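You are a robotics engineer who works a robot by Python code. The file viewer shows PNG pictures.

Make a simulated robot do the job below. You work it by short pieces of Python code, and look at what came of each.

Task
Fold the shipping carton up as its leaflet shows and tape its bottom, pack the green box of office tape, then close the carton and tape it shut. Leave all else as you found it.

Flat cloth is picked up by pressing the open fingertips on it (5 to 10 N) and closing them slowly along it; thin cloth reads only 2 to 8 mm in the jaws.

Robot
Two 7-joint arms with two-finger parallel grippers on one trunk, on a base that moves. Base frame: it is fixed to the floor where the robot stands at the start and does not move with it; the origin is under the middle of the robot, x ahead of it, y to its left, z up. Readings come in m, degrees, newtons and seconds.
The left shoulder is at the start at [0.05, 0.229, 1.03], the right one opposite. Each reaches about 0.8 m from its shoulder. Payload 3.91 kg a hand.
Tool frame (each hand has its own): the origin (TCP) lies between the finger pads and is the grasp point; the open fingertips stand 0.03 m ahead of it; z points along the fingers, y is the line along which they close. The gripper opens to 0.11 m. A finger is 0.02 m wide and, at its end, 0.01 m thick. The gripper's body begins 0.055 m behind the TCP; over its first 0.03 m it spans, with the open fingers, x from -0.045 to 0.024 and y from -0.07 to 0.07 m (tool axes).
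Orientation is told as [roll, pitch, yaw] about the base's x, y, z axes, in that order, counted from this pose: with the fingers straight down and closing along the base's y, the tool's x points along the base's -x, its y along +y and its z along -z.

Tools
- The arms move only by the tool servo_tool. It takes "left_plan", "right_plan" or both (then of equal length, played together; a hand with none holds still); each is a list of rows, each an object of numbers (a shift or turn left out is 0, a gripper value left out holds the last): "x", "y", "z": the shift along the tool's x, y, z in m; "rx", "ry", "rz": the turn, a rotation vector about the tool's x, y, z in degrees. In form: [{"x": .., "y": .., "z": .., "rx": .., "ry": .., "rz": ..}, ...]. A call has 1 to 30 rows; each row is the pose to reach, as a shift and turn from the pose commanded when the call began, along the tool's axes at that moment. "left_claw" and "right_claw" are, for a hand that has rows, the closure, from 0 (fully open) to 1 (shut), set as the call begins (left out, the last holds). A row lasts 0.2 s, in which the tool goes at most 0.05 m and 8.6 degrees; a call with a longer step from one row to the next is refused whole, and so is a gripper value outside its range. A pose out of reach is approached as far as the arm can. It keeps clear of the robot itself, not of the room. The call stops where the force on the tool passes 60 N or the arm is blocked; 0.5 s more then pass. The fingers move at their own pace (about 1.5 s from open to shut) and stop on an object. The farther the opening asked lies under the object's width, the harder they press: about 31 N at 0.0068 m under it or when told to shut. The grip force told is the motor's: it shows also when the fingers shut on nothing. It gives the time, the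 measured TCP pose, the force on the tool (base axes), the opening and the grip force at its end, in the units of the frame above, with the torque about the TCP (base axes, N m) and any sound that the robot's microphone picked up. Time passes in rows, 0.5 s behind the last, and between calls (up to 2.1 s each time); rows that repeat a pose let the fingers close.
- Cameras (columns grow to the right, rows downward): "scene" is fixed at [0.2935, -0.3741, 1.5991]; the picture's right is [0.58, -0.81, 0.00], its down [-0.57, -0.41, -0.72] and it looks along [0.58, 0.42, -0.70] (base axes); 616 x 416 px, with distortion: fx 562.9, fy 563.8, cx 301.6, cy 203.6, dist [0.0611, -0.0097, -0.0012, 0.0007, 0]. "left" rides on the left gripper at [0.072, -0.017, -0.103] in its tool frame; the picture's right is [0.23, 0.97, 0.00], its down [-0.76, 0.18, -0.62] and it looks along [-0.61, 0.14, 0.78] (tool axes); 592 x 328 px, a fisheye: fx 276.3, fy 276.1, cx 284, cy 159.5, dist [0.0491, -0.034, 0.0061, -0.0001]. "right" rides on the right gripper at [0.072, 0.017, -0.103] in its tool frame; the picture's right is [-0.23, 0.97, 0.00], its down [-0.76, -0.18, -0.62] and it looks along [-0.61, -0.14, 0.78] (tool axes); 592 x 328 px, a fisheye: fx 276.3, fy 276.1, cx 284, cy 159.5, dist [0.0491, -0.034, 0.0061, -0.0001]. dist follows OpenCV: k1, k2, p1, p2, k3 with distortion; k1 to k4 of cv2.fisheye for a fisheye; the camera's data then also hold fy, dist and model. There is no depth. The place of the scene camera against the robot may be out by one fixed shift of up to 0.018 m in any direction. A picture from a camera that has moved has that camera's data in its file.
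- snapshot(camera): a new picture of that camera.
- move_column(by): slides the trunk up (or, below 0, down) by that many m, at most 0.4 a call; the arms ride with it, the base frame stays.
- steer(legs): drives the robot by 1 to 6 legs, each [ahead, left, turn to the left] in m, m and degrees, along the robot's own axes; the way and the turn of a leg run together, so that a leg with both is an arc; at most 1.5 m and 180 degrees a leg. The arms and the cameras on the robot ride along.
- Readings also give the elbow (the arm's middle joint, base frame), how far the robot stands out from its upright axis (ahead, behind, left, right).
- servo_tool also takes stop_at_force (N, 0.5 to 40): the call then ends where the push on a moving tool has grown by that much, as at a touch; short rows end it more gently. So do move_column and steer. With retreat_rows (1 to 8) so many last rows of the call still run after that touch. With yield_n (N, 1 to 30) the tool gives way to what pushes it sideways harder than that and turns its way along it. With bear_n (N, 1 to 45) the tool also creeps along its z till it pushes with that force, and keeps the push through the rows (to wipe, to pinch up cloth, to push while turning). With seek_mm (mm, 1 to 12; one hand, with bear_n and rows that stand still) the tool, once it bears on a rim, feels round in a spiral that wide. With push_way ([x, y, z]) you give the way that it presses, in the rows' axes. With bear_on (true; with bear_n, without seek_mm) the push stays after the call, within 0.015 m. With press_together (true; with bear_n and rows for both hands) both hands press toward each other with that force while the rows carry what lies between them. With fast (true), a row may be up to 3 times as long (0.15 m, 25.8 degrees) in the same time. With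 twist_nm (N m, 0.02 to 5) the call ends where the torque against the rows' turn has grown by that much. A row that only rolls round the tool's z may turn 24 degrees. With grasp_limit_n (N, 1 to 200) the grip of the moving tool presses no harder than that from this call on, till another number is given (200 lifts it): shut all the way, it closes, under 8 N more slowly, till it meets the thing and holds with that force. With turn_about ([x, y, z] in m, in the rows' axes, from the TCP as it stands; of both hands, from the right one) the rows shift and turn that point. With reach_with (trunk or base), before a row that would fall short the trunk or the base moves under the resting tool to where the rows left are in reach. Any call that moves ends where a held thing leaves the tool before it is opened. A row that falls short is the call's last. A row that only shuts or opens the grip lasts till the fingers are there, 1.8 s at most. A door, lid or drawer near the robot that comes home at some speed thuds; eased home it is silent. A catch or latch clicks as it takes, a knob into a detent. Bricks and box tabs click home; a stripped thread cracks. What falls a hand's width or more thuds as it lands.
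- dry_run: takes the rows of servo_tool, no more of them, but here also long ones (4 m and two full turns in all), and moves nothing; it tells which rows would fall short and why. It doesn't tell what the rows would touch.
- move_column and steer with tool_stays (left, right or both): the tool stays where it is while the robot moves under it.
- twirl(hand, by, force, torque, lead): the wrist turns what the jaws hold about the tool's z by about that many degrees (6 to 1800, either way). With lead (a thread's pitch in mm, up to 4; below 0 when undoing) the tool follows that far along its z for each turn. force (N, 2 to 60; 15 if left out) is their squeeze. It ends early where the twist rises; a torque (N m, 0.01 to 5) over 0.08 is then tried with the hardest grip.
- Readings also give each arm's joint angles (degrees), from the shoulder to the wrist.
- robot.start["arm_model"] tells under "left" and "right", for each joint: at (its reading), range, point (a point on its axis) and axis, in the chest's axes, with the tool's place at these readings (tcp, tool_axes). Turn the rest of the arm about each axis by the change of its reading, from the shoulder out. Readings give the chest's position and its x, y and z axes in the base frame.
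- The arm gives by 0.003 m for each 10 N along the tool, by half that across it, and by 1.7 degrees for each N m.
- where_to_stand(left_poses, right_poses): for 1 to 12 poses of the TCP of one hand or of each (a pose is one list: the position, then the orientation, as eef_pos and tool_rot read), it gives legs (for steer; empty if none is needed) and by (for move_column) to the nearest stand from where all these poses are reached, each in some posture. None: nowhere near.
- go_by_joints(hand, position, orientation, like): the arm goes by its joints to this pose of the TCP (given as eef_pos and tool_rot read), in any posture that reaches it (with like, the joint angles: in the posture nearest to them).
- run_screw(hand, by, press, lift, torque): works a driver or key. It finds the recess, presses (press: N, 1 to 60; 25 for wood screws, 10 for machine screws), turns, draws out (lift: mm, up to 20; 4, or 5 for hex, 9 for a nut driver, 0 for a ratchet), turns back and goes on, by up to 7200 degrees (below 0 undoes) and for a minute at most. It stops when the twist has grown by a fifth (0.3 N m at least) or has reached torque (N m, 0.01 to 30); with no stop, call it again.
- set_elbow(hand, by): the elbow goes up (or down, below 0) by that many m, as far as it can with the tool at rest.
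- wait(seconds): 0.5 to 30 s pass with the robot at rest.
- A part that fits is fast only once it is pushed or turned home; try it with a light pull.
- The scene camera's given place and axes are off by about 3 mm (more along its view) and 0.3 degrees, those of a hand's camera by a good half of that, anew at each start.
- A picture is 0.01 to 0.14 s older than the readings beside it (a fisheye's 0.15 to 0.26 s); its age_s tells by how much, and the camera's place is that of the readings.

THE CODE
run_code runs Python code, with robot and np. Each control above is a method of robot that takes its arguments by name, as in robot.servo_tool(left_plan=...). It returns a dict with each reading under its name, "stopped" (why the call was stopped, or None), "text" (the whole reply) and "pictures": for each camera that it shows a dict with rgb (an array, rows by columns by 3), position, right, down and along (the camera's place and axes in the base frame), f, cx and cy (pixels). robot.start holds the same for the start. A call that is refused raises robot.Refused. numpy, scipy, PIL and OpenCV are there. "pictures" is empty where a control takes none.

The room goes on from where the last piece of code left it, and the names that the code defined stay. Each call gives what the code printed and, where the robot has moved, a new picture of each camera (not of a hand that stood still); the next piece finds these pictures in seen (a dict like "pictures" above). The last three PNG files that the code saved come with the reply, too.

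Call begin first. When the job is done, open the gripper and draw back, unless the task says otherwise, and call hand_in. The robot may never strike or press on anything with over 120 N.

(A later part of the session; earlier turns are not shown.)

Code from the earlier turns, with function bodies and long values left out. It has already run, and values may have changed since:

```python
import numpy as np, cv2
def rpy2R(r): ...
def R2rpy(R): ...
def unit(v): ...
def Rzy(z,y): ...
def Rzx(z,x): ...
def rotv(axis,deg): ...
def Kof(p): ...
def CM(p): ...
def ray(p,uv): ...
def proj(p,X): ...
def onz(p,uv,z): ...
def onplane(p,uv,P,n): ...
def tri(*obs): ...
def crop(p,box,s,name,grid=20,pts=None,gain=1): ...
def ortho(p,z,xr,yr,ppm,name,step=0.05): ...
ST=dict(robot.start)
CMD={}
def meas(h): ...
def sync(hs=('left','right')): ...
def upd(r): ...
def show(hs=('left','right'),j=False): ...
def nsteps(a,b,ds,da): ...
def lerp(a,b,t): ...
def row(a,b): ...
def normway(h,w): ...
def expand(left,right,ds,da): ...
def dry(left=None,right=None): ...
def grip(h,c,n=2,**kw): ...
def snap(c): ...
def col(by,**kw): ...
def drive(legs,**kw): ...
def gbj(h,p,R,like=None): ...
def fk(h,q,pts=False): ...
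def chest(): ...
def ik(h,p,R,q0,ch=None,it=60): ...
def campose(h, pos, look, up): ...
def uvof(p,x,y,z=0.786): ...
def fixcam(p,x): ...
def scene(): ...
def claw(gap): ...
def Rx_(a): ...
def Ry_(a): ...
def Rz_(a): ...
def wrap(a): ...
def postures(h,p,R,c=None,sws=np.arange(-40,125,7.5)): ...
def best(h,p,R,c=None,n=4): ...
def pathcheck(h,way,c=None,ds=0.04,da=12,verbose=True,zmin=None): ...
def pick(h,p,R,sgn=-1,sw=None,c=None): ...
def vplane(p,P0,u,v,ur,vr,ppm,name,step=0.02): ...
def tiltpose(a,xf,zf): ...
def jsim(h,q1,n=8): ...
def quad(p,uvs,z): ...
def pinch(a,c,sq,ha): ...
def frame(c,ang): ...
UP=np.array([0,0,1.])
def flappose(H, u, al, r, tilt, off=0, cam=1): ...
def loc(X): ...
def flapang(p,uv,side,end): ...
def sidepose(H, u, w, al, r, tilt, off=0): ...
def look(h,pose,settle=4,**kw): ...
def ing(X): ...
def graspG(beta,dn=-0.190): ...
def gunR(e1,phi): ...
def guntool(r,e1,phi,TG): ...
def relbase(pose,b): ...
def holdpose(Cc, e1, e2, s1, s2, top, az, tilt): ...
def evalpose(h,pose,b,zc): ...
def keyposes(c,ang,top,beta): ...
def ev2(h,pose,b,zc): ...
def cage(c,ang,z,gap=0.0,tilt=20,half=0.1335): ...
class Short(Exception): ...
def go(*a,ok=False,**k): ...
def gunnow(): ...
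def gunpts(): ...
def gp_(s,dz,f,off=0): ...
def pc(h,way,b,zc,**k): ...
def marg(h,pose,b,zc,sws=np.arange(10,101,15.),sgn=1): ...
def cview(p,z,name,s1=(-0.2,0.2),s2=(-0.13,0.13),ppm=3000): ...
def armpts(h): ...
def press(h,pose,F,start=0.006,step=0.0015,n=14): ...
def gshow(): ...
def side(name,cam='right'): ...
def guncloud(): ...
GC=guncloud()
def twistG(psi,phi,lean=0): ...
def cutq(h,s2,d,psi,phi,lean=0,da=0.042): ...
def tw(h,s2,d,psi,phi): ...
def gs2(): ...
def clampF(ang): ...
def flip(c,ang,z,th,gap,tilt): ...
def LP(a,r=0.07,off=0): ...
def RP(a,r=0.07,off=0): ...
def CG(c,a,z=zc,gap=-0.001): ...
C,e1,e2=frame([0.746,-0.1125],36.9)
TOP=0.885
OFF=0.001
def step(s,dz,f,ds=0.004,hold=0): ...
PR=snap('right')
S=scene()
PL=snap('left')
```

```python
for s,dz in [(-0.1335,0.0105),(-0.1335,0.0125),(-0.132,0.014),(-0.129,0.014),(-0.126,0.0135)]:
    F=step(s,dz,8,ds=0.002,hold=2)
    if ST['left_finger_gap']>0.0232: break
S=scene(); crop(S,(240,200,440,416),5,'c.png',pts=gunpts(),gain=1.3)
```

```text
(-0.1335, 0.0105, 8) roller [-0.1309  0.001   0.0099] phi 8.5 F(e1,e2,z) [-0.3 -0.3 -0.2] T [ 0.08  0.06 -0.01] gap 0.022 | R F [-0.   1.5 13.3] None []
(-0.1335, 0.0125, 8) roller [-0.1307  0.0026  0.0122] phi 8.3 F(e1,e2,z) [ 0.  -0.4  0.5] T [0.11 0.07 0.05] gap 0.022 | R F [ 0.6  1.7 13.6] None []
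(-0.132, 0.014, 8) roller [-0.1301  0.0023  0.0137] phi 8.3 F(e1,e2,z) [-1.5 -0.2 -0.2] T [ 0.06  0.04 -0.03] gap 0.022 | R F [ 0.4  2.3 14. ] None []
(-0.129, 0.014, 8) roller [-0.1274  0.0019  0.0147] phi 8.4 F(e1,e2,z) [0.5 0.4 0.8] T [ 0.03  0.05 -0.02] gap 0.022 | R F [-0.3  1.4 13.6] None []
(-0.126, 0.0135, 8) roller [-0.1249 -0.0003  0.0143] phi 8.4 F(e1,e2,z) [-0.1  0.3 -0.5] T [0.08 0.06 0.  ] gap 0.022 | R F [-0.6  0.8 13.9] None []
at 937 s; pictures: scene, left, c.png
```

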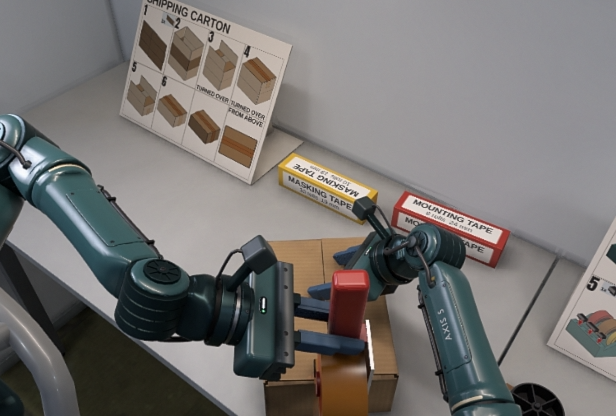

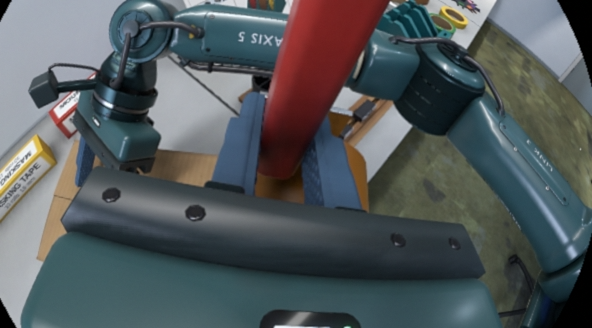

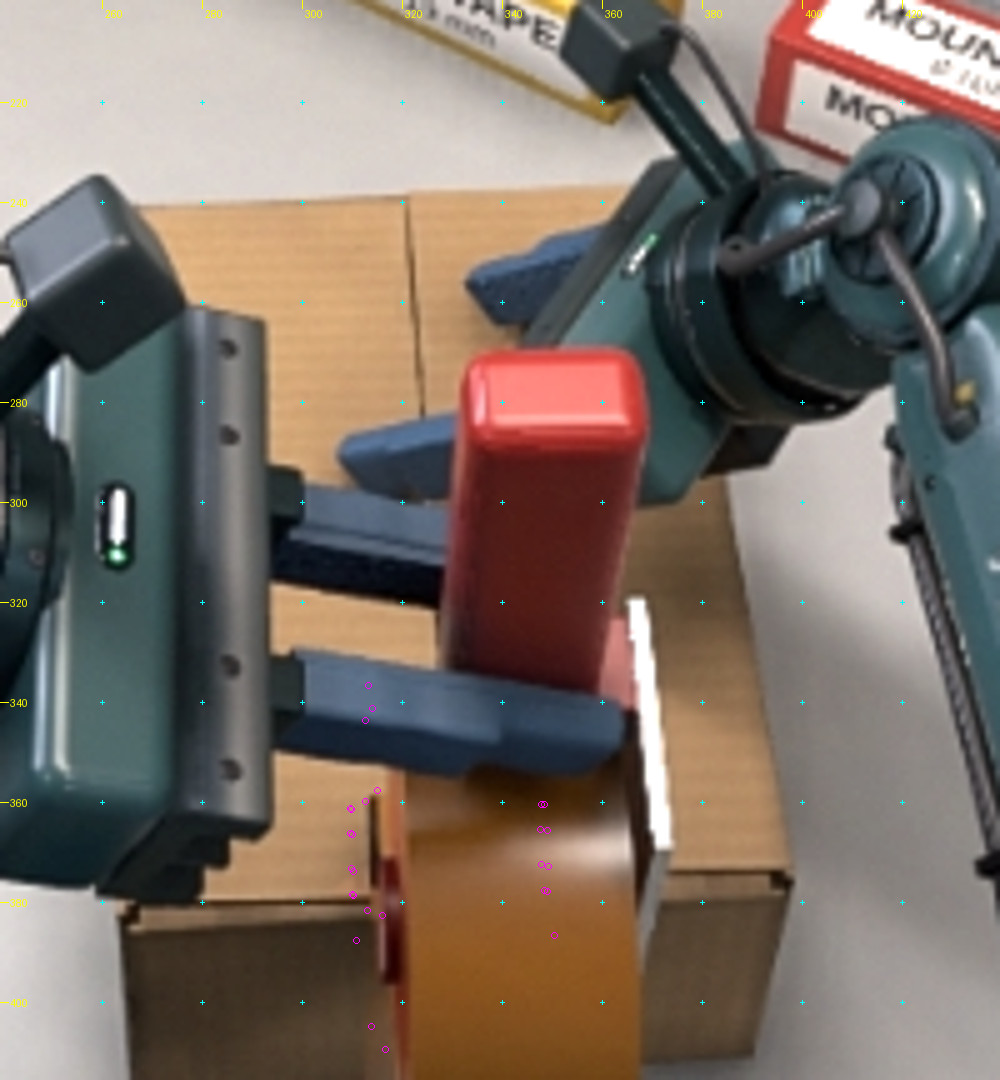

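```python
step(-0.126,0.012,1,ds=0.003,hold=1)
dz=0.0105
while dz>0.002:
    F=step(-0.126,dz,1,ds=0.002,hold=2)
    if F[2]>6.5: break
    dz-=0.0012
DZ=dz
for s in (-0.121,-0.114,-0.105,-0.095,-0.085):
    F=step(s,DZ,0,ds=0.003,hold=0)
    if ST['left_finger_gap']>0.0228 or np.linalg.norm(F)>15: break
S=scene(); crop(S,(240,200,440,416),5,'c.png',pts=gunpts(),gain=1.3)
```

```text
(-0.126, 0.012, 1) roller [-0.1246  0.0011  0.0114] phi 1.3 F(e1,e2,z) [-0.2 -0.1  0. ] T [0.08 0.06 0.01] gap 0.022 | R F [-1.6  2.1 13.5] None []
(-0.126, 0.0105, 1) roller [-0.1243  0.0008  0.0126] phi 1.3 F(e1,e2,z) [0.6 0.1 0.1] T [0.04 0.08 0.  ] gap 0.022 | R F [-0.5  0.1 13.8] None []
(-0.126, 0.0093, 1) roller [-0.124   0.0014  0.0109] phi 1.4 F(e1,e2,z) [0.1 0.3 3.5] T [0.03 0.12 0.01] gap 0.022 | R F [-0.7  1.2 13.1] None []
(-0.126, 0.0081, 1) roller [-0.1242  0.0014  0.0107] phi 1.6 F(e1,e2,z) [-0.1 -0.1  7.1] T [0.11 0.26 0.  ] gap 0.022 | R F [ 0.4  1.4 12.8] None []
(-0.121, 0.0081, 0) roller [-0.121   0.0028  0.0104] phi 0.4 F(e1,e2,z) [ 0.7 -0.1  6.6] T [0.06 0.18 0.04] gap 0.022 | R F [ 0.6  2.  12.3] None []
(-0.114, 0.0081, 0) roller [-0.1135  0.0026  0.0112] phi 0.4 F(e1,e2,z) [-0.9  0.7  7.6] T [0.06 0.14 0.01] gap 0.022 | R F [ 0.1  1.6 12.6] None []
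>> ['heard: rip']
(-0.105, 0.0081, 0) roller [-0.1052  0.0023  0.0098] phi 0.4 F(e1,e2,z) [-0.7  0.2  7.4] T [0.08 0.16 0.02] gap 0.022 | R F [ 0.4  1.1 12.6] None []
(-0.095, 0.0081, 0) roller [-0.0933  0.0028  0.011 ] phi 0.4 F(e1,e2,z) [-0.9 -0.1  6.5] T [0.03 0.18 0.01] gap 0.022 | R F [ 0.1  2.3 12.8] None []
>> ['heard: rip']
(-0.085, 0.0081, 0) roller [-0.0816  0.002   0.0094] phi 0.4 F(e1,e2,z) [-1.  -0.4  8.9] T [0.02 0.21 0.03] gap 0.022 | R F [ 0.8  1.  12.5] None []
at 946 s; pictures: scene, left, c.png
```

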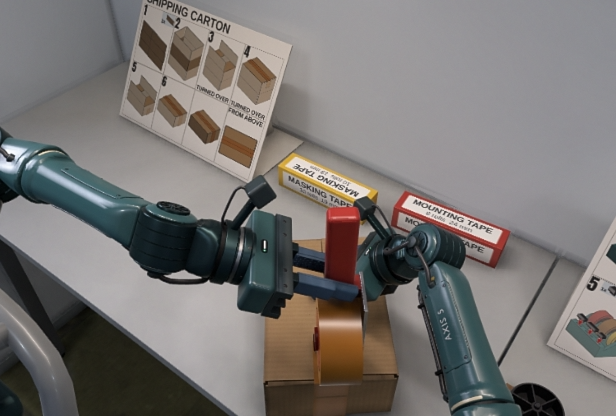

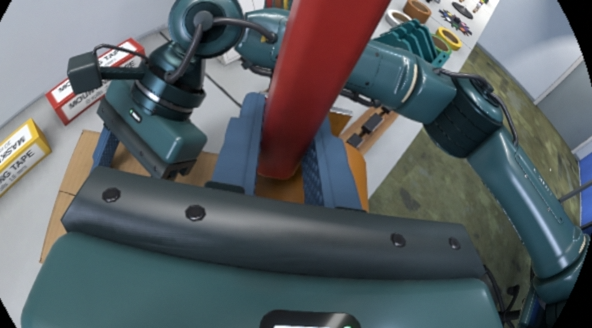

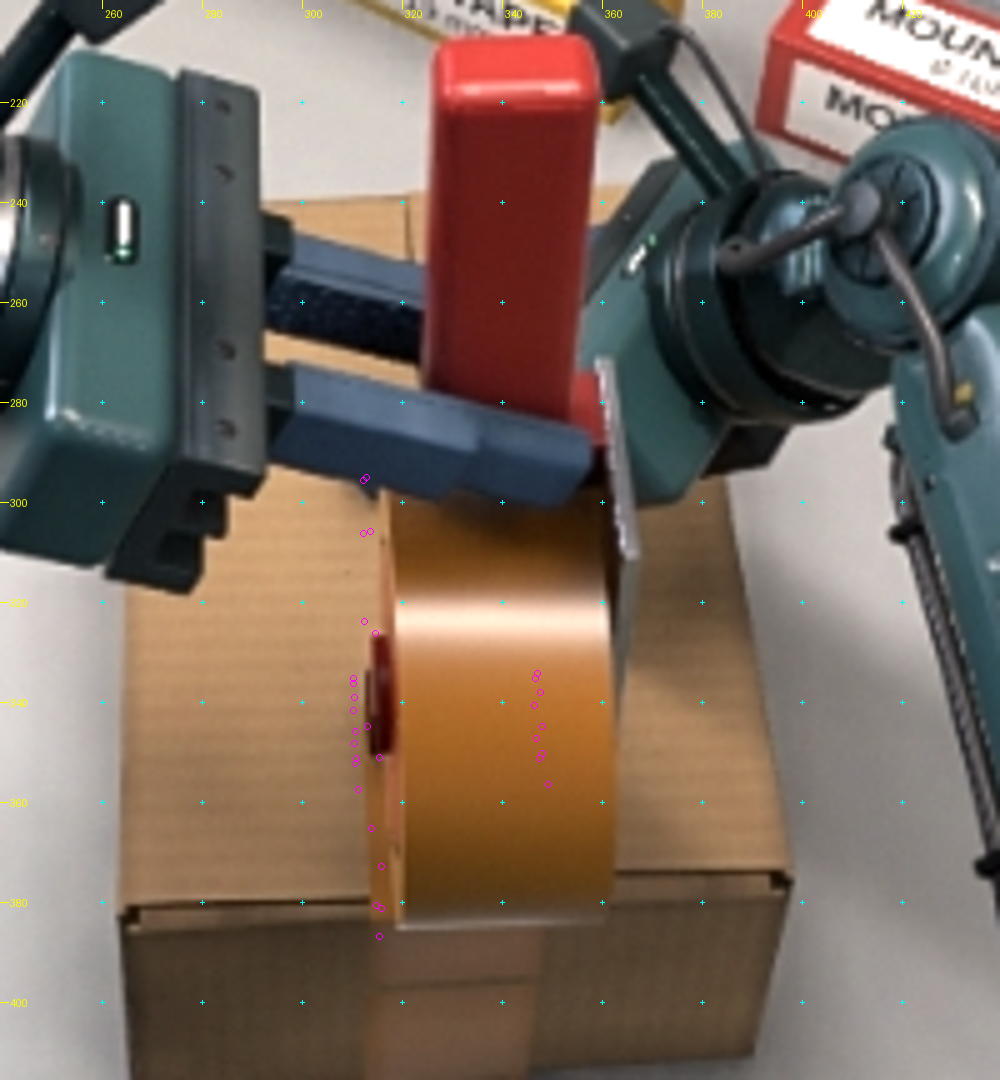

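```python
h2=holdpose(C,e1,e2,-0.04,0.066,TOP,75,45)
go(right=(meas('right')[0]+UP*0.025,CMD['right'][1]),ds=0.006,hold=1,q=True); gshow()
go(right=(CMD['right'][0]+e2*0.07+UP*0.01,None),rc=1,ds=0.015,hold=3,q=True,grasp_limit_n=10); gshow()
go(right=(h2[0]+UP*0.025,h2[1]),ds=0.015,hold=1,q=True); gshow()
press('right',h2,7); gshow()
```

```text
roller [-0.0818  0.0016  0.011 ] phi 0.5 F(e1,e2,z) [-1.2  1.   9.8] T [0.02 0.17 0.  ] gap 0.022 | R F [-0.9 -0.3 -0.2] None []
roller [-0.0819  0.0024  0.011 ] phi 0.5 F(e1,e2,z) [-1.  -0.6  9.2] T [0.08 0.2  0.03] gap 0.022 | R F [ 0.4 -0.9 -0.4] None []
roller [-0.0816  0.0023  0.0111] phi 0.5 F(e1,e2,z) [-0.4 -0.1  9.9] T [ 0.06  0.25 -0.04] gap 0.022 | R F [-0.3  0.7  0.5] None []
r p [ 0.7601 -0.2105  0.9127] r [0.4, 45.3, -67.5] F [-0.6, 1.0, 7.4] T [0.15, 0.06, 0.03] gap 0.0003 g 0.9
roller [-0.0815  0.0013  0.011 ] phi 0.6 F(e1,e2,z) [-0.1  0.9  9.4] T [-0.01  0.26  0.  ] gap 0.022 | R F [ 0.1 -1.2  7.4] None []
at 959 s; pictures: scene, right
```

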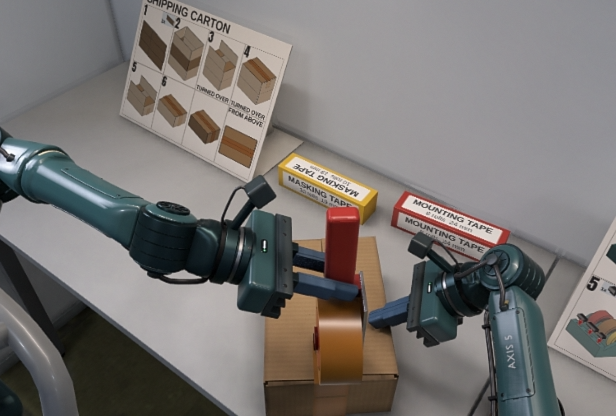

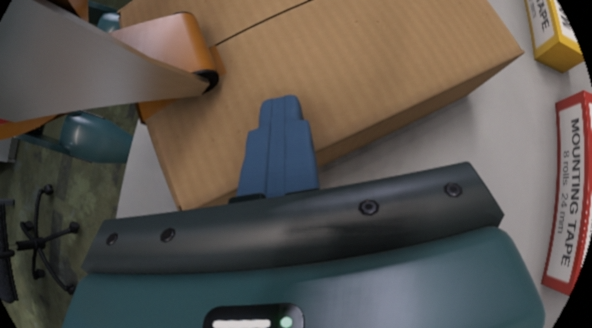

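```python
for s,f in [(-0.065,-1),(-0.045,-2),(-0.025,-3),(-0.005,-4),(0.015,-5),(0.035,-6.5),(0.06,-8)]:
    F=step(s,DZ,f,ds=0.005,hold=0)
    if ST['left_finger_gap']>0.0228 or np.linalg.norm(F)>16: break
    if F[2]<6.5: DZ-=0.0006
    if F[2]>11: DZ+=0.0006
show(j=True)
PR=snap('right'); crop(PR,(100,0,500,220),3,'b.png',gain=1.1)
```

```text
>> ['heard: rip']
(-0.065, 0.0081, -1) roller [-0.0615  0.0014  0.0111] phi -0.5 F(e1,e2,z) [-0.7 -0.8  7.3] T [0.06 0.21 0.02] gap 0.022 | R F [ 0.6 -0.8  9.1] None []
(-0.045, 0.0081, -2) roller [-0.0426  0.0003  0.0099] phi -1.5 F(e1,e2,z) [-0.7  1.5  9.2] T [0.1  0.21 0.01] gap 0.022 | R F [-0.6 -0.9  8.5] None []
>> ['heard: rip']
(-0.025, 0.0081, -3) roller [-0.0245  0.0013  0.0098] phi -2.6 F(e1,e2,z) [-0.6  0.5  9.8] T [0.02 0.16 0.01] gap 0.022 | R F [-0.7 -1.1  8.3] None []
>> ['heard: rip']
(-0.005, 0.0081, -4) roller [-0.0024  0.0007  0.0106] phi -3.7 F(e1,e2,z) [-1.6 -0.7  8.2] T [-0.   0.1  0. ] gap 0.022 | R F [-0.9 -0.5  8.5] None []
>> ['heard: rip']
(0.015, 0.0081, -5) roller [0.0166 0.0022 0.0105] phi -4.6 F(e1,e2,z) [-1.  -1.3  9.4] T [0.07 0.12 0.  ] gap 0.022 | R F [ 0.4 -1.5  8.2] None []
>> ['heard: rip']
(0.035, 0.0081, -6.5) roller [0.0376 0.0013 0.0109] phi -6.3 F(e1,e2,z) [-1.3 -1.   9.5] T [ 0.1   0.04 -0.02] gap 0.022 | R F [ 0.1 -1.2  8.5] None []
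>> ['heard: rip']
(0.06, 0.0081, -8) roller [0.0613 0.0011 0.0103] phi -8.1 F(e1,e2,z) [-2.1 -0.7  8.4] T [ 0.13  0.01 -0.03] gap 0.022 | R F [ 0.4 -1.5  7.4] None []
l p [ 0.7864 -0.0692  1.0879] r [20.6, 66.5, 146.0] F [-2.1, -0.7, 4.3] T [0.11, 0.07, -0.03] gap 0.022 g 30.9 J [100.5, 39.8, -81.0, 93.3, -80.1, 37.1, 8.2] el [0.5115, 0.3035, 1.0762]
r p [ 0.7601 -0.2106  0.9127] r [0.4, 45.3, -67.5] F [-0.6, 1.4, 7.4] T [0.11, 0.01, -0.01] gap 0.0003 g 0.4 J [84.0, 27.3, -73.8, 58.2, -56.8, 91.1, -79.5] el [0.5426, -0.4634, 1.0044]
at 968 s; pictures: scene, left, b.png
```

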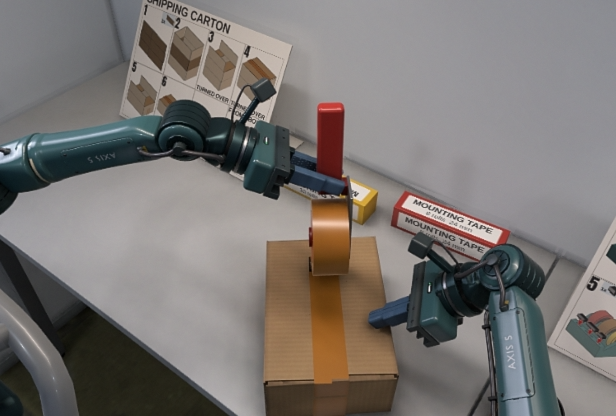

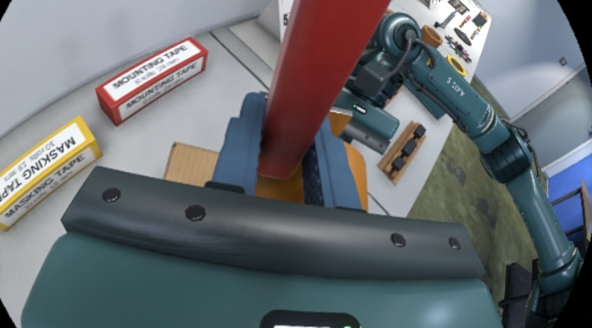

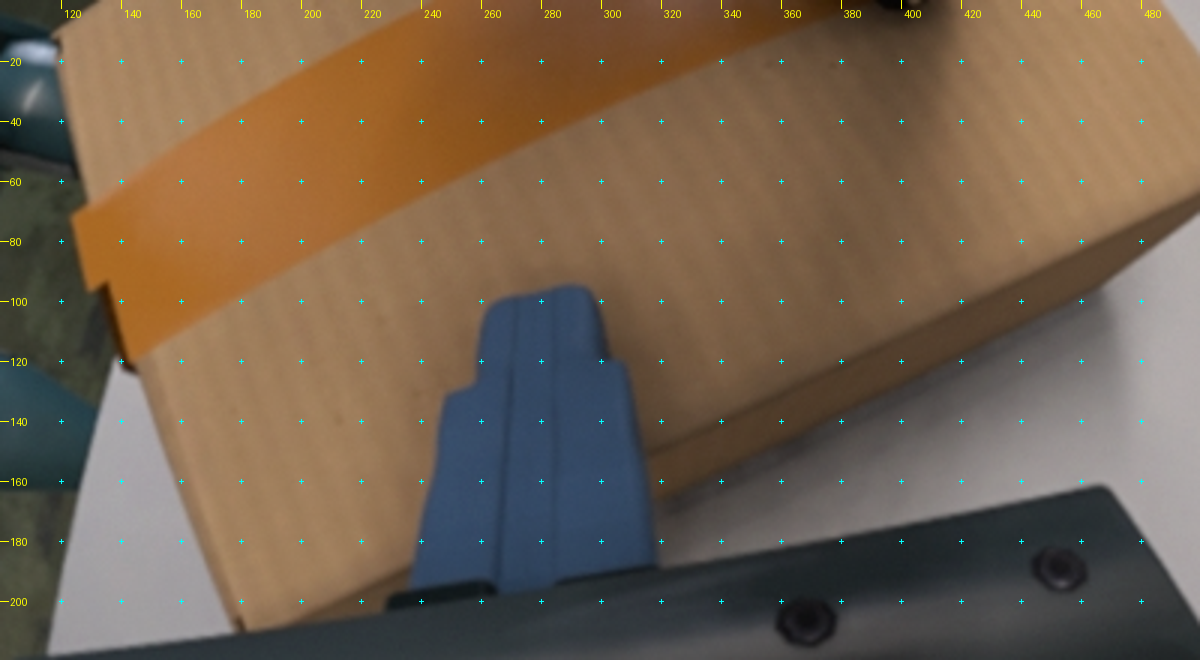

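```python
go(left=gp_(0.06,0.0135,-8,OFF),right=(meas('right')[0]+UP*0.012,CMD['right'][1]),ds=0.003,hold=2,q=True); gshow()
b=ST['robot x, y, heading']
drive([[0.315-b[0],-0.02-b[1],0]],tool_stays='both'); gshow(); show(j=True); print(ST['chest position'])
```

```text
roller [0.0628 0.0027 0.013 ] phi -7.8 F(e1,e2,z) [ 0.1 -0.7 -0.3] T [ 0.03  0.13 -0.04] gap 0.022 | R F [ 0.5 -0.2  0.1] None []
l p [ 0.7837 -0.0705  1.0913] r [19.9, 66.4, 145.5] F [-0.4, 0.0, -4.1] T [0.15, -0.07, -0.01] gap 0.022 g 31.0
r p [ 0.7558 -0.2109  0.9246] r [0.1, 44.9, -67.7] F [-0.2, 0.4, -0.5] T [0.01, 0.02, -0.03] gap 0.0003 g 1.2
base [0.317, -0.0176, -0.6]
roller [ 0.0592 -0.0001  0.0137] phi -7.8 F(e1,e2,z) [-0.3 -0.2  0. ] T [ 0.08  0.15 -0.01] gap 0.022 | R F [ 0.1 -0.4 -0.5] None []
l p [ 0.7837 -0.0705  1.0913] r [19.9, 66.4, 145.5] F [-0.4, 0.0, -4.1] T [0.15, -0.07, -0.01] gap 0.022 g 31.0 J [109.2, 33.7, -85.9, 112.5, -108.7, 38.3, 51.2] el [0.6231, 0.363, 1.1166]
r p [ 0.7558 -0.2109  0.9246] r [0.1, 44.9, -67.7] F [-0.2, 0.4, -0.5] T [0.01, 0.02, -0.03] gap 0.0003 g 1.2 J [81.4, 54.6, -72.5, 91.5, -51.4, 88.4, -73.3] el [0.5535, -0.4891, 1.0042]
[0.3144, -0.0162, 1.0288]
at 974 s; pictures: scene, right
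```

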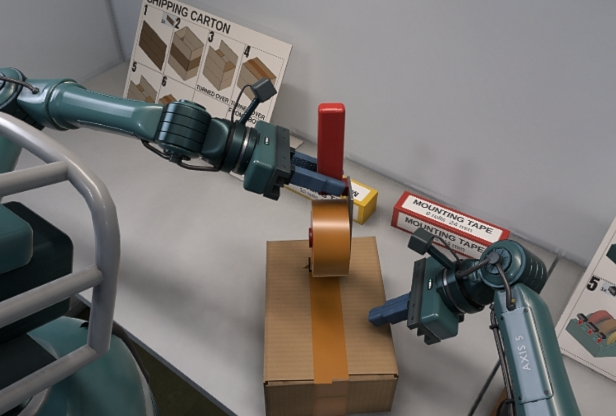

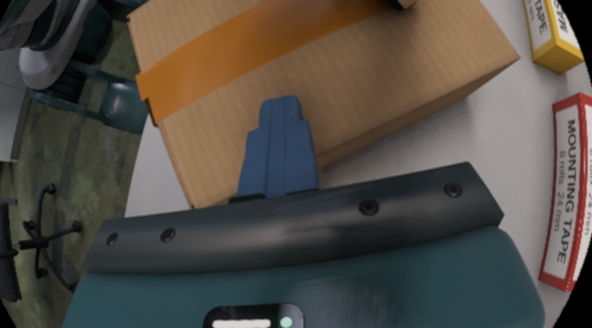

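```python
h3=holdpose(C,e1,e2,0.05,0.068,TOP,62,45)
go(right=(h3[0]+UP*0.015,h3[1]),ds=0.015,hold=1,q=True)
press('right',h3,11); gshow()
K=[(0.06,0.008,-8),(0.08,0.008,-18),(0.10,0.0075,-30),(0.115,0.007,-42),(0.127,0.007,-52),(0.132,0.0075,-60),(0.137,0.0065,-63),(0.140,0.003,-64),(0.141,-0.002,-64),(0.139,-0.055,-64)]
dry(left=[gp_(s,dz,f,OFF) for s,dz,f in K])
go(right=(None,None),hold=3,q=True)
PR=snap('right'); cview(PR,TOP,'b.png',s1=(0.0,0.2),s2=(-0.11,0.11),ppm=4000)
```

```text
!! off right 0.0063 0.8
!! off right 0.0077 0.9
r p [ 0.8317 -0.1575  0.9126] r [0.4, 45.8, -81.2] F [-0.8, -0.7, 13.7] T [0.16, -0.01, 0.03] gap 0.0003 g 0.3
roller [ 0.058  -0.0008  0.013 ] phi -7.9 F(e1,e2,z) [ 0.5 -0.3  0.3] T [ 0.05  0.11 -0.01] gap 0.022 | R F [-1.1  0.1 13.7] None []
every row is in reach
!! off right 0.0077 0.9
at 984 s; pictures: scene, right, b.png
```

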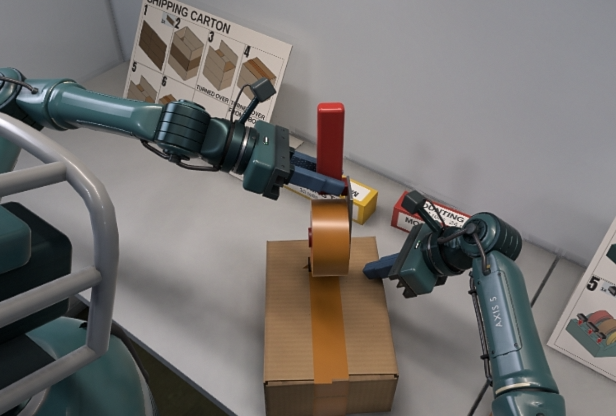

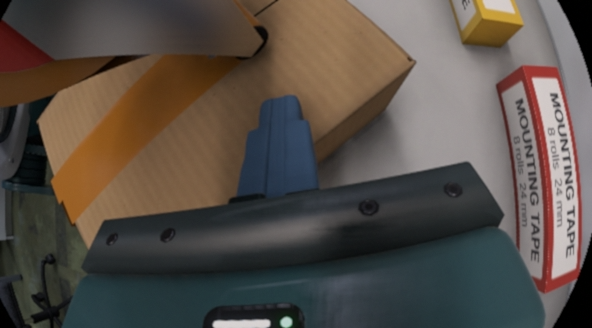

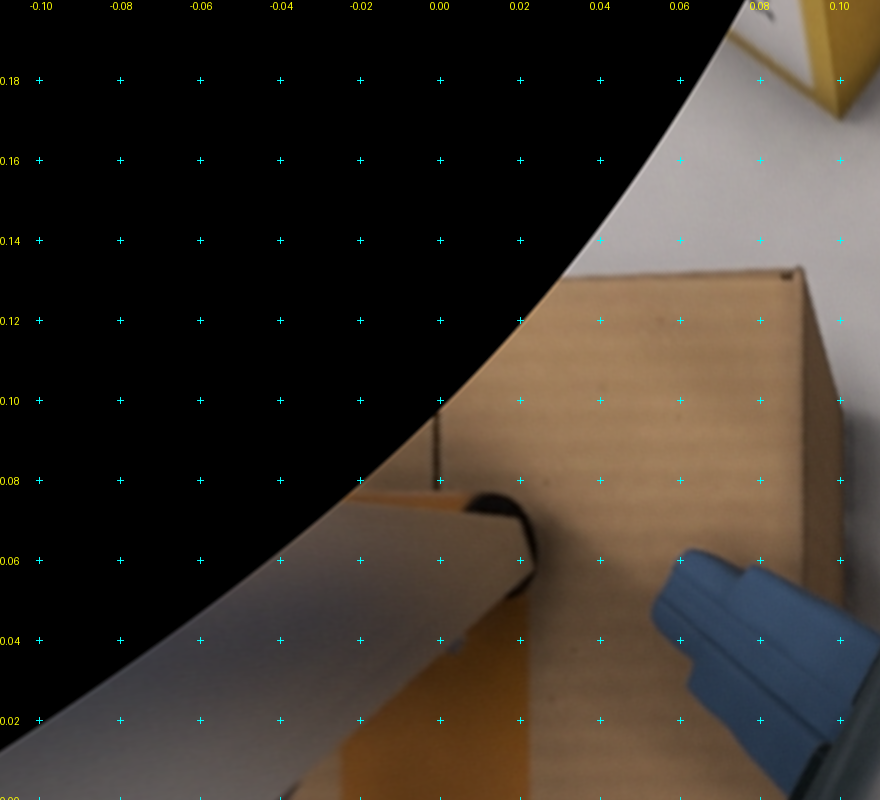

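```python
for s,dz,f in [(0.060,0.008,-8),(0.08,0.008,-18),(0.10,0.0075,-30),(0.115,0.007,-42),(0.125,0.007,-52)]:
    F=step(s,dz,f,ds=0.005,hold=0)
    if ST['left_finger_gap']>0.0228 or np.linalg.norm(F)>16: break
show(j=True)
```

```text
(0.06, 0.008, -8) roller [0.0589 0.001  0.0099] phi -7.7 F(e1,e2,z) [-0.8 -0.8  6. ] T [0.17 0.18 0.01] gap 0.022 | R F [-0.7 -0.  12.1] None []
>> ['heard: rip']
(0.08, 0.008, -18) roller [ 0.076  -0.0002  0.0121] phi -18.6 F(e1,e2,z) [-0.7 -0.2  7.4] T [ 0.1  -0.22 -0.05] gap 0.022 | R F [ 0.7 -0.2 13. ] None []
>> ['heard: rip']
(0.1, 0.0075, -30) roller [0.0952 0.0015 0.0117] phi -31.0 F(e1,e2,z) [-1.5  0.6  8. ] T [ 0.12 -0.53  0.02] gap 0.022 | R F [ 0.  -1.5 12.9] None []
(0.115, 0.007, -42) roller [ 0.1086 -0.0001  0.0129] phi -43.5 F(e1,e2,z) [-1.1 -0.2  6.9] T [ 0.11 -0.62 -0.08] gap 0.022 | R F [-0.4 -0.4 13.1] None []
>> ['heard: rip']
(0.125, 0.007, -52) roller [0.12   0.0008 0.0119] phi -53.8 F(e1,e2,z) [ 0.1 -0.3  7.3] T [ 0.09 -0.72 -0.08] gap 0.022 | R F [ 0.1 -0.7 13.1] None []
l p [0.9449 0.0488 1.0334] r [74.5, 33.1, -170.3] F [-0.1, 0.3, 3.2] T [-0.36, 0.63, -0.08] gap 0.022 g 31.5 J [81.1, 33.6, -64.5, 69.9, -49.9, 48.2, 2.6] el [0.6355, 0.3648, 0.9946]
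r p [ 0.8314 -0.1574  0.9126] r [0.4, 45.7, -81.1] F [-0.3, 0.6, 13.1] T [0.21, 0.03, 0.01] gap 0.0003 g 1.2 J [81.3, 43.3, -73.3, 80.4, -57.2, 78.3, -64.6] el [0.5969, -0.4491, 0.9955]
at 995 s; pictures: scene, left
```

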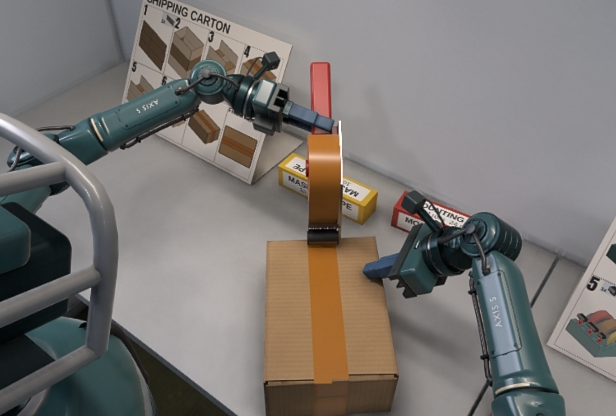

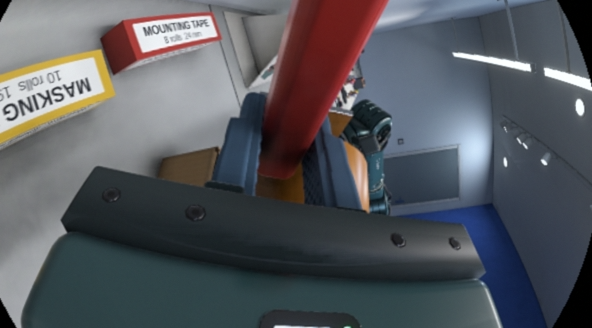

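```python
for s,dz,f in [(0.132,0.007,-60),(0.137,0.006,-63),(0.140,0.003,-64),(0.141,-0.002,-64),(0.140,-0.008,-64)]:
    F=step(s,dz,f,ds=0.003,hold=1)
    if ST['left_finger_gap']>0.0228 or np.linalg.norm(F)>12: break
show(j=True)
```

```text
(0.132, 0.007, -60) roller [0.1277 0.001  0.0129] phi -61.8 F(e1,e2,z) [-0.7  0.5  6.7] T [-0.09 -0.76  0.03] gap 0.022 | R F [ 0.5  0.3 13.3] None []
(0.137, 0.006, -63) roller [0.1351 0.001  0.0099] phi -64.3 F(e1,e2,z) [ 3.1 -0.1  7.2] T [-0.04 -0.5   0.  ] gap 0.022 | R F [ 0.   0.8 14.1] None []
>> ['heard: rip']
(0.14, 0.003, -64) roller [ 0.1434 -0.     -0.0035] phi -62.8 F(e1,e2,z) [ 4.4  0.6 -0.4] T [0.06 0.64 0.04] gap 0.022 | R F [-0.  -0.6 13.5] None []
(0.141, -0.002, -64) roller [ 0.1445 -0.0006 -0.0084] phi -62.9 F(e1,e2,z) [ 4.1 -0.5  0.5] T [0.07 0.63 0.05] gap 0.022 | R F [ 0.2  0.5 13.9] None []
(0.14, -0.008, -64) roller [ 0.1435  0.0011 -0.0151] phi -62.7 F(e1,e2,z) [4.  0.3 0.7] T [0.09 0.74 0.12] gap 0.022 | R F [-0.9 -0.7 13.1] None []
l p [0.9794 0.0743 0.9839] r [78.6, 25.0, -168.0] F [3.4, 2.2, -3.4] T [0.52, -0.54, 0.12] gap 0.022 g 31.1 J [76.2, 28.6, -60.7, 54.5, -43.7, 55.9, -4.8] el [0.6418, 0.3443, 0.9712]
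r p [ 0.8319 -0.1573  0.9125] r [0.2, 45.7, -81.2] F [-1.1, 0.0, 13.1] T [0.22, 0.04, -0.03] gap 0.0003 g 0.8 J [81.3, 43.3, -73.3, 80.4, -57.1, 78.4, -64.6] el [0.5999, -0.447, 0.9986]
at 1002 s; pictures: scene, left
```

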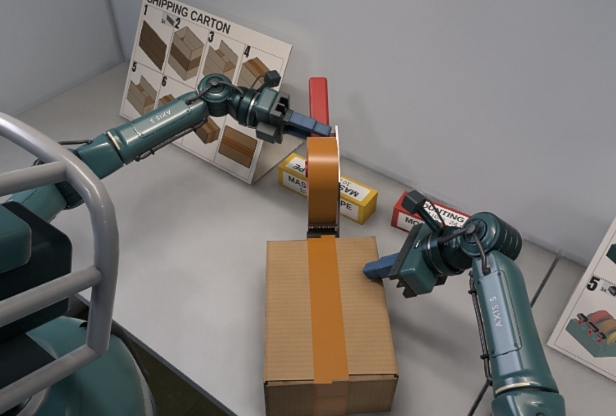

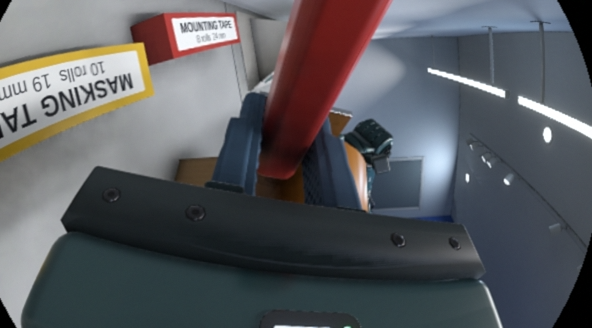

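```python
sF=0.139
for dz in (-0.014,-0.022,-0.030,-0.038,-0.044,-0.048):
    F=step(sF,dz,-64,ds=0.003,hold=1)
    if ST['left_finger_gap']>0.0228 or np.linalg.norm(F)>10: break
show(j=True)
print(np.round(GC,3))
```

```text
>> ['heard: rip']
(0.139, -0.014, -64) roller [ 0.1436  0.0002 -0.021 ] phi -62.6 F(e1,e2,z) [ 3.9 -0.9  0.7] T [0.09 0.78 0.06] gap 0.022 | R F [-0.5 -0.  13.2] None []
(0.139, -0.022, -64) roller [ 0.1442  0.0014 -0.0293] phi -62.6 F(e1,e2,z) [ 4.3 -0.   0. ] T [0.07 0.8  0.04] gap 0.022 | R F [-0.3 -0.1 13.2] None []
>> ['heard: rip']
(0.139, -0.03, -64) roller [ 0.1449  0.0012 -0.0378] phi -62.7 F(e1,e2,z) [ 3.3 -0.9 -0.8] T [0.03 0.68 0.06] gap 0.022 | R F [-0.4 -0.3 13.3] None []
(0.139, -0.038, -64) roller [ 0.144   0.001  -0.0447] phi -62.5 F(e1,e2,z) [5.4 0.4 0.7] T [0.08 0.79 0.08] gap 0.022 | R F [ 0.2 -0.6 13.5] None []
>> ['heard: snap, rip']
(0.139, -0.044, -64) roller [ 0.1434 -0.0003 -0.0513] phi -62.5 F(e1,e2,z) [4.2 0.3 0.6] T [0.05 0.71 0.13] gap 0.022 | R F [ 0.7 -0.7 13.8] None []
(0.139, -0.048, -64) roller [ 0.1445  0.0003 -0.0562] phi -62.5 F(e1,e2,z) [5.4 0.  1.2] T [0.06 0.78 0.06] gap 0.022 | R F [ 0.4  0.  14.1] None []
l p [0.9794 0.0752 0.9434] r [78.5, 25.2, -168.1] F [4.3, 3.2, -2.9] T [0.52, -0.59, 0.06] gap 0.022 g 31.0 J [71.9, 28.2, -59.9, 53.8, -43.4, 55.3, -9.5] el [0.6401, 0.3411, 0.9505]
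r p [ 0.8318 -0.1578  0.9125] r [0.2, 45.7, -81.2] F [0.3, 0.2, 14.1] T [0.19, 0.03, -0.02] gap 0.0003 g 0.2 J [81.3, 43.3, -73.3, 80.4, -57.1, 78.4, -64.6] el [0.5948, -0.4447, 0.999]
[[ 0.113 -0.106 -0.025]
 [ 0.112 -0.095 -0.025]
 [ 0.109 -0.085 -0.025]
 [ 0.104 -0.075 -0.025]
 [ 0.097 -0.067 -0.025]
 [ 0.088 -0.06  -0.025]
 [ 0.079 -0.055 -0.025]
 [ 0.068 -0.053 -0.025]
 [ 0.057 -0.052 -0.025]
 [ 0.047 -0.053 -0.025]
 [ 0.037 -0.057 -0.025]
 [ 0.027 -0.062 -0.025]
 [ 0.019 -0.069 -0.025]
 [ 0.013 -0.078 -0.025]
 [ 0.008 -0.088 -0.025]
 [ 0.006 -0.098 -0.025]
 [ 0.005 -0.109 -0.025]
 [ 0.007 -0.12  -0.025]
 [ 0.011 -0.13  -0.025]
 [ 0.016 -0.139 -0.025]
 [ 0.024 -0.147 -0.025]
 [ 0.033 -0.153 -0.025]
 [ 0.042 -0.157 -0.025]
 [ 0.053 -0.159 -0.025]
 [ 0.064 -0.16  -0.025]
 [ 0.074 -0.158 -0.025]
 [ 0.084 -0.154 -0.025]
 [ 0.093 -0.148 -0.025]
 [ 0.101 -0.14  -0.025]
 [ 0.107 -0.131 -0.025]
 [ 0.111 -0.121 -0.025]
 [ 0.113 -0.11  -0.025]
 [ 0.012  0.    -0.026]
 [ 0.01   0.007 -0.026]
 [ 0.004  0.011 -0.026]
 [-0.003  0.012 -0.026]
 [-0.009  0.008 -0.026]
 [-0.012  0.002 -0.026]
 [-0.011 -0.005 -0.026]
 [-0.006 -0.01  -0.026]
 [ 0.001 -0.012 -0.026]
 [ 0.008 -0.009 -0.026]
 [ 0.012 -0.003 -0.026]
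 [ 0.018 -0.018 -0.025]
 [ 0.023 -0.021 -0.025]
 [ 0.028 -0.024 -0.025]
 [ 0.033 -0.027 -0.025]
 [ 0.038 -0.03  -0.025]
 [ 0.043 -0.033 -0.025]
 [ 0.048 -0.036 -0.025]
 [ 0.053 -0.04  -0.025]
 [ 0.058 -0.043 -0.025]
 [ 0.063 -0.046 -0.025]
 [ 0.068 -0.049 -0.025]
 [ 0.073 -0.052 -0.025]
 [ 0.079 -0.055 -0.025]
 [ 0.084 -0.058 -0.025]
 [ 0.027 -0.01  -0.026]
 [ 0.113 -0.106  0.025]
 [ 0.112 -0.095  0.025]
 [ 0.109 -0.085  0.025]
 [ 0.104 -0.075  0.025]
 [ 0.097 -0.067  0.025]
 [ 0.088 -0.06   0.025]
 [ 0.079 -0.055  0.025]
 [ 0.068 -0.053  0.025]
 [ 0.057 -0.052  0.025]
 [ 0.047 -0.053  0.025]
 [ 0.037 -0.057  0.025]
 [ 0.027 -0.062  0.025]
 [ 0.019 -0.069  0.025]
 [ 0.013 -0.078  0.025]
 [ 0.008 -0.088  0.025]
 [ 0.006 -0.098  0.025]
 [ 0.005 -0.109  0.025]
 [ 0.007 -0.12   0.025]
 [ 0.011 -0.13   0.025]
 [ 0.016 -0.139  0.025]
 [ 0.024 -0.147  0.025]
 [ 0.033 -0.153  0.025]
 [ 0.042 -0.157  0.025]
 [ 0.053 -0.159  0.025]
 [ 0.064 -0.16   0.025]
 [ 0.074 -0.158  0.025]
 [ 0.084 -0.154  0.025]
 [ 0.093 -0.148  0.025]
 [ 0.101 -0.14   0.025]
 [ 0.107 -0.131  0.025]
 [ 0.111 -0.121  0.025]
 [ 0.113 -0.11   0.025]
 [ 0.012  0.     0.026]
 [ 0.01   0.007  0.026]
 [ 0.004  0.011  0.026]
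 [-0.003  0.012  0.026]
 [-0.009  0.008  0.026]
 [-0.012  0.002  0.026]
 [-0.011 -0.005  0.026]
 [-0.006 -0.01   0.026]
 [ 0.001 -0.012  0.026]
 [ 0.008 -0.009  0.026]
 [ 0.012 -0.003  0.026]
 [ 0.018 -0.018  0.025]
 [ 0.023 -0.021  0.025]
 [ 0.028 -0.024  0.025]
 [ 0.033 -0.027  0.025]
 [ 0.038 -0.03   0.025]
 [ 0.043 -0.033  0.025]
 [ 0.048 -0.036  0.025]
 [ 0.053 -0.04   0.025]
 [ 0.058 -0.043  0.025]
 [ 0.063 -0.046  0.025]
 [ 0.068 -0.049  0.025]
 [ 0.073 -0.052  0.025]
 [ 0.079 -0.055  0.025]
 [ 0.084 -0.058  0.025]
 [ 0.027 -0.01   0.026]
 [ 0.012 -0.001  0.029]
 [-0.008 -0.     0.029]
 [ 0.017 -0.007  0.029]
 [-0.006 -0.013  0.029]
 [ 0.023 -0.013  0.029]
 [-0.003 -0.026  0.029]
 [ 0.028 -0.018  0.029]
 [-0.001 -0.039  0.029]
 [ 0.034 -0.024  0.029]
 [ 0.001 -0.052  0.029]
 [ 0.039 -0.03   0.029]
 [ 0.004 -0.065  0.029]
 [ 0.044 -0.036  0.029]
 [ 0.006 -0.078  0.029]
 [ 0.05  -0.041  0.029]
 [ 0.008 -0.092  0.029]
 [ 0.055 -0.047  0.029]
 [ 0.01  -0.105  0.029]
 [ 0.06  -0.053  0.029]
 [ 0.013 -0.118  0.029]
 [ 0.066 -0.059  0.029]
 [ 0.015 -0.131  0.029]
 [ 0.071 -0.064  0.029]
 [ 0.017 -0.144  0.029]
 [ 0.077 -0.07   0.029]
 [ 0.02  -0.157  0.029]
 [ 0.082 -0.076  0.029]
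 [ 0.022 -0.17   0.029]
 [ 0.074 -0.106 -0.032]
 [ 0.071 -0.097 -0.032]
 [ 0.064 -0.092 -0.032]
 [ 0.056 -0.091 -0.032]
 [ 0.048 -0.096 -0.032]
 [ 0.044 -0.104 -0.032]
 [ 0.046 -0.112 -0.032]
 [ 0.052 -0.119 -0.032]
 [ 0.06  -0.121 -0.032]
 [ 0.069 -0.117 -0.032]
 [ 0.073 -0.11  -0.032]]
at 1007 s; pictures: scene, left
```

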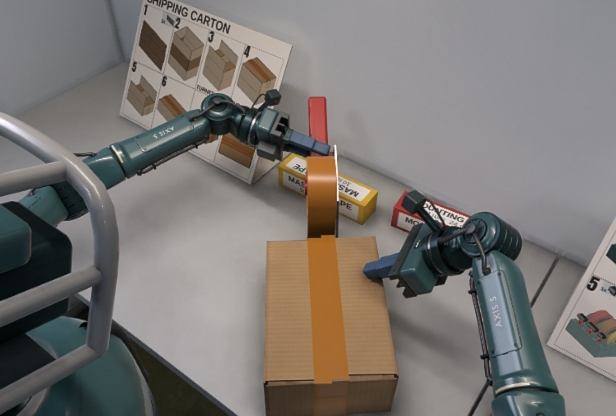

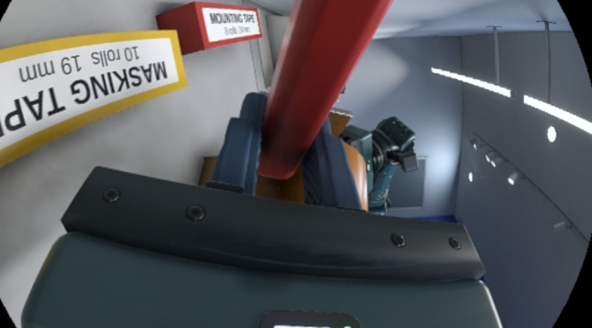

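```python
step(0.1455,-0.052,-64,ds=0.002,hold=2)
cp=C+e1*0.19+e2*0.17+UP*0.93
pose=campose('right',cp,C+e1*0.135+UP*0.84,-UP)
print(np.round(pose[0],3),np.round(pose[1],2))
pose2=campose('right',cp,C+e1*0.135+UP*0.84,-UP*1.0)
def handpts(P_):
    L=[(x,y,z) for x in(-0.045,0.024) for y in(-0.07,0.07) for z in(-0.055,-0.12)]+[(0,0,0.03),(0.072,0.017,-0.103),(0,0,-0.2)]
    return P_[0]+np.array(L)@P_[1].T
print(np.round(handpts(pose),3))
```

```text
(0.1455, -0.052, -64) roller [ 0.1468  0.0005 -0.0536] phi -63.7 F(e1,e2,z) [0.5 0.6 0.1] T [ 0.06  0.32 -0.02] gap 0.022 | R F [ 0.6  0.6 13.8] None []
[ 0.914 -0.082  0.852] [[-0.04  0.65 -0.76]
 [ 0.03  0.76  0.65]
 [ 1.    0.01 -0.05]]
[[ 0.912 -0.173  0.81 ]
 [ 0.961 -0.215  0.814]
 [ 1.004 -0.067  0.811]
 [ 1.053 -0.109  0.814]
 [ 0.909 -0.17   0.879]
 [ 0.958 -0.213  0.883]
 [ 1.001 -0.064  0.88 ]
 [ 1.05  -0.107  0.883]
 [ 0.892 -0.063  0.851]
 [ 1.    -0.134  0.93 ]
 [ 1.065 -0.213  0.863]]
at 1009 s; pictures: scene, left
```

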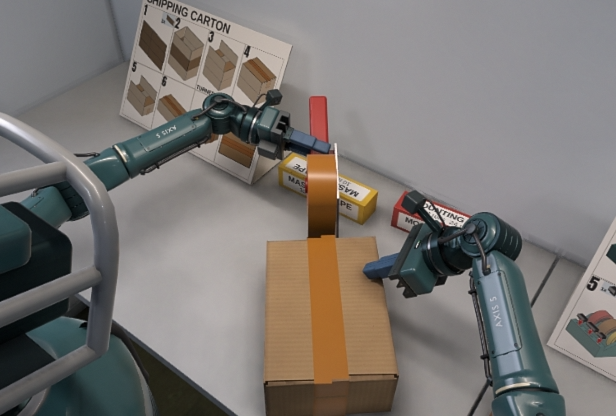

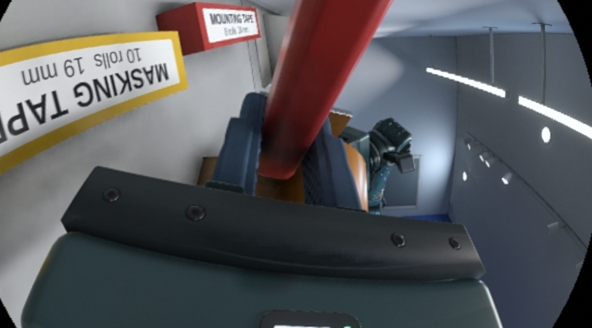

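```python
Rv=holdpose(C,e1,e2,0,0,TOP,53,42)[1]
cam=np.array([0.965,-0.115,1.035]); pv=(cam-Rv@np.array([0.072,0.017,-0.103]),Rv)
print(np.round(handpts(pv),3)); print(np.round([loc(x) for x in handpts(pv)],3))
up=(meas('right')[0]+UP*0.035,CMD['right'][1]); mid=(pv[0]+UP*0.035,Rv)
dry(right=[up,mid,pv])
```

```text
[[ 0.878 -0.17   0.921]
 [ 0.878 -0.213  0.969]
 [ 1.018 -0.17   0.921]
 [ 1.018 -0.213  0.969]
 [ 0.878 -0.118  0.967]
 [ 0.878 -0.162  1.016]
 [ 1.018 -0.119  0.967]
 [ 1.018 -0.162  1.016]
 [ 0.948 -0.079  0.888]
 [ 0.965 -0.115  1.035]
 [ 0.948 -0.233  1.059]]
[[0.071 0.125 0.921]
 [0.045 0.16  0.969]
 [0.183 0.209 0.921]
 [0.157 0.244 0.969]
 [0.102 0.084 0.967]
 [0.076 0.119 1.016]
 [0.214 0.168 0.967]
 [0.188 0.203 1.016]
 [0.181 0.095 0.888]
 [0.174 0.133 1.035]
 [0.089 0.218 1.059]]
every row is in reach
at 1009 s; pictures: scene
```

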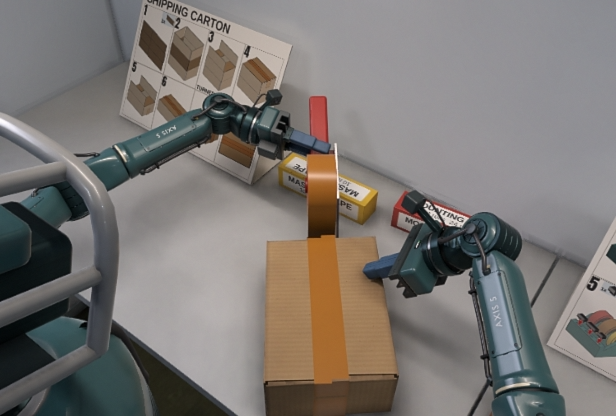

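```python
go(right=[up,mid,pv],ds=0.015,hold=4,q=True); gshow()
PR=snap('right'); crop(PR,(130,0,400,180),4,'b.png',gain=1.4,pts=None)
vplane(PR,C+e1*0.132+UP*TOP,-e2,UP,(-0.1,0.1),(-0.11,0.01),5000,'w.png',0.01)
```

```text
roller [ 0.1459  0.0013 -0.0548] phi -63.9 F(e1,e2,z) [ 0.3 -0.1  1. ] T [ 0.02  0.29 -0.02] gap 0.022 | R F [-0.3 -0.4  0.3] None []
at 1013 s; pictures: scene, right, b.png, w.png
```

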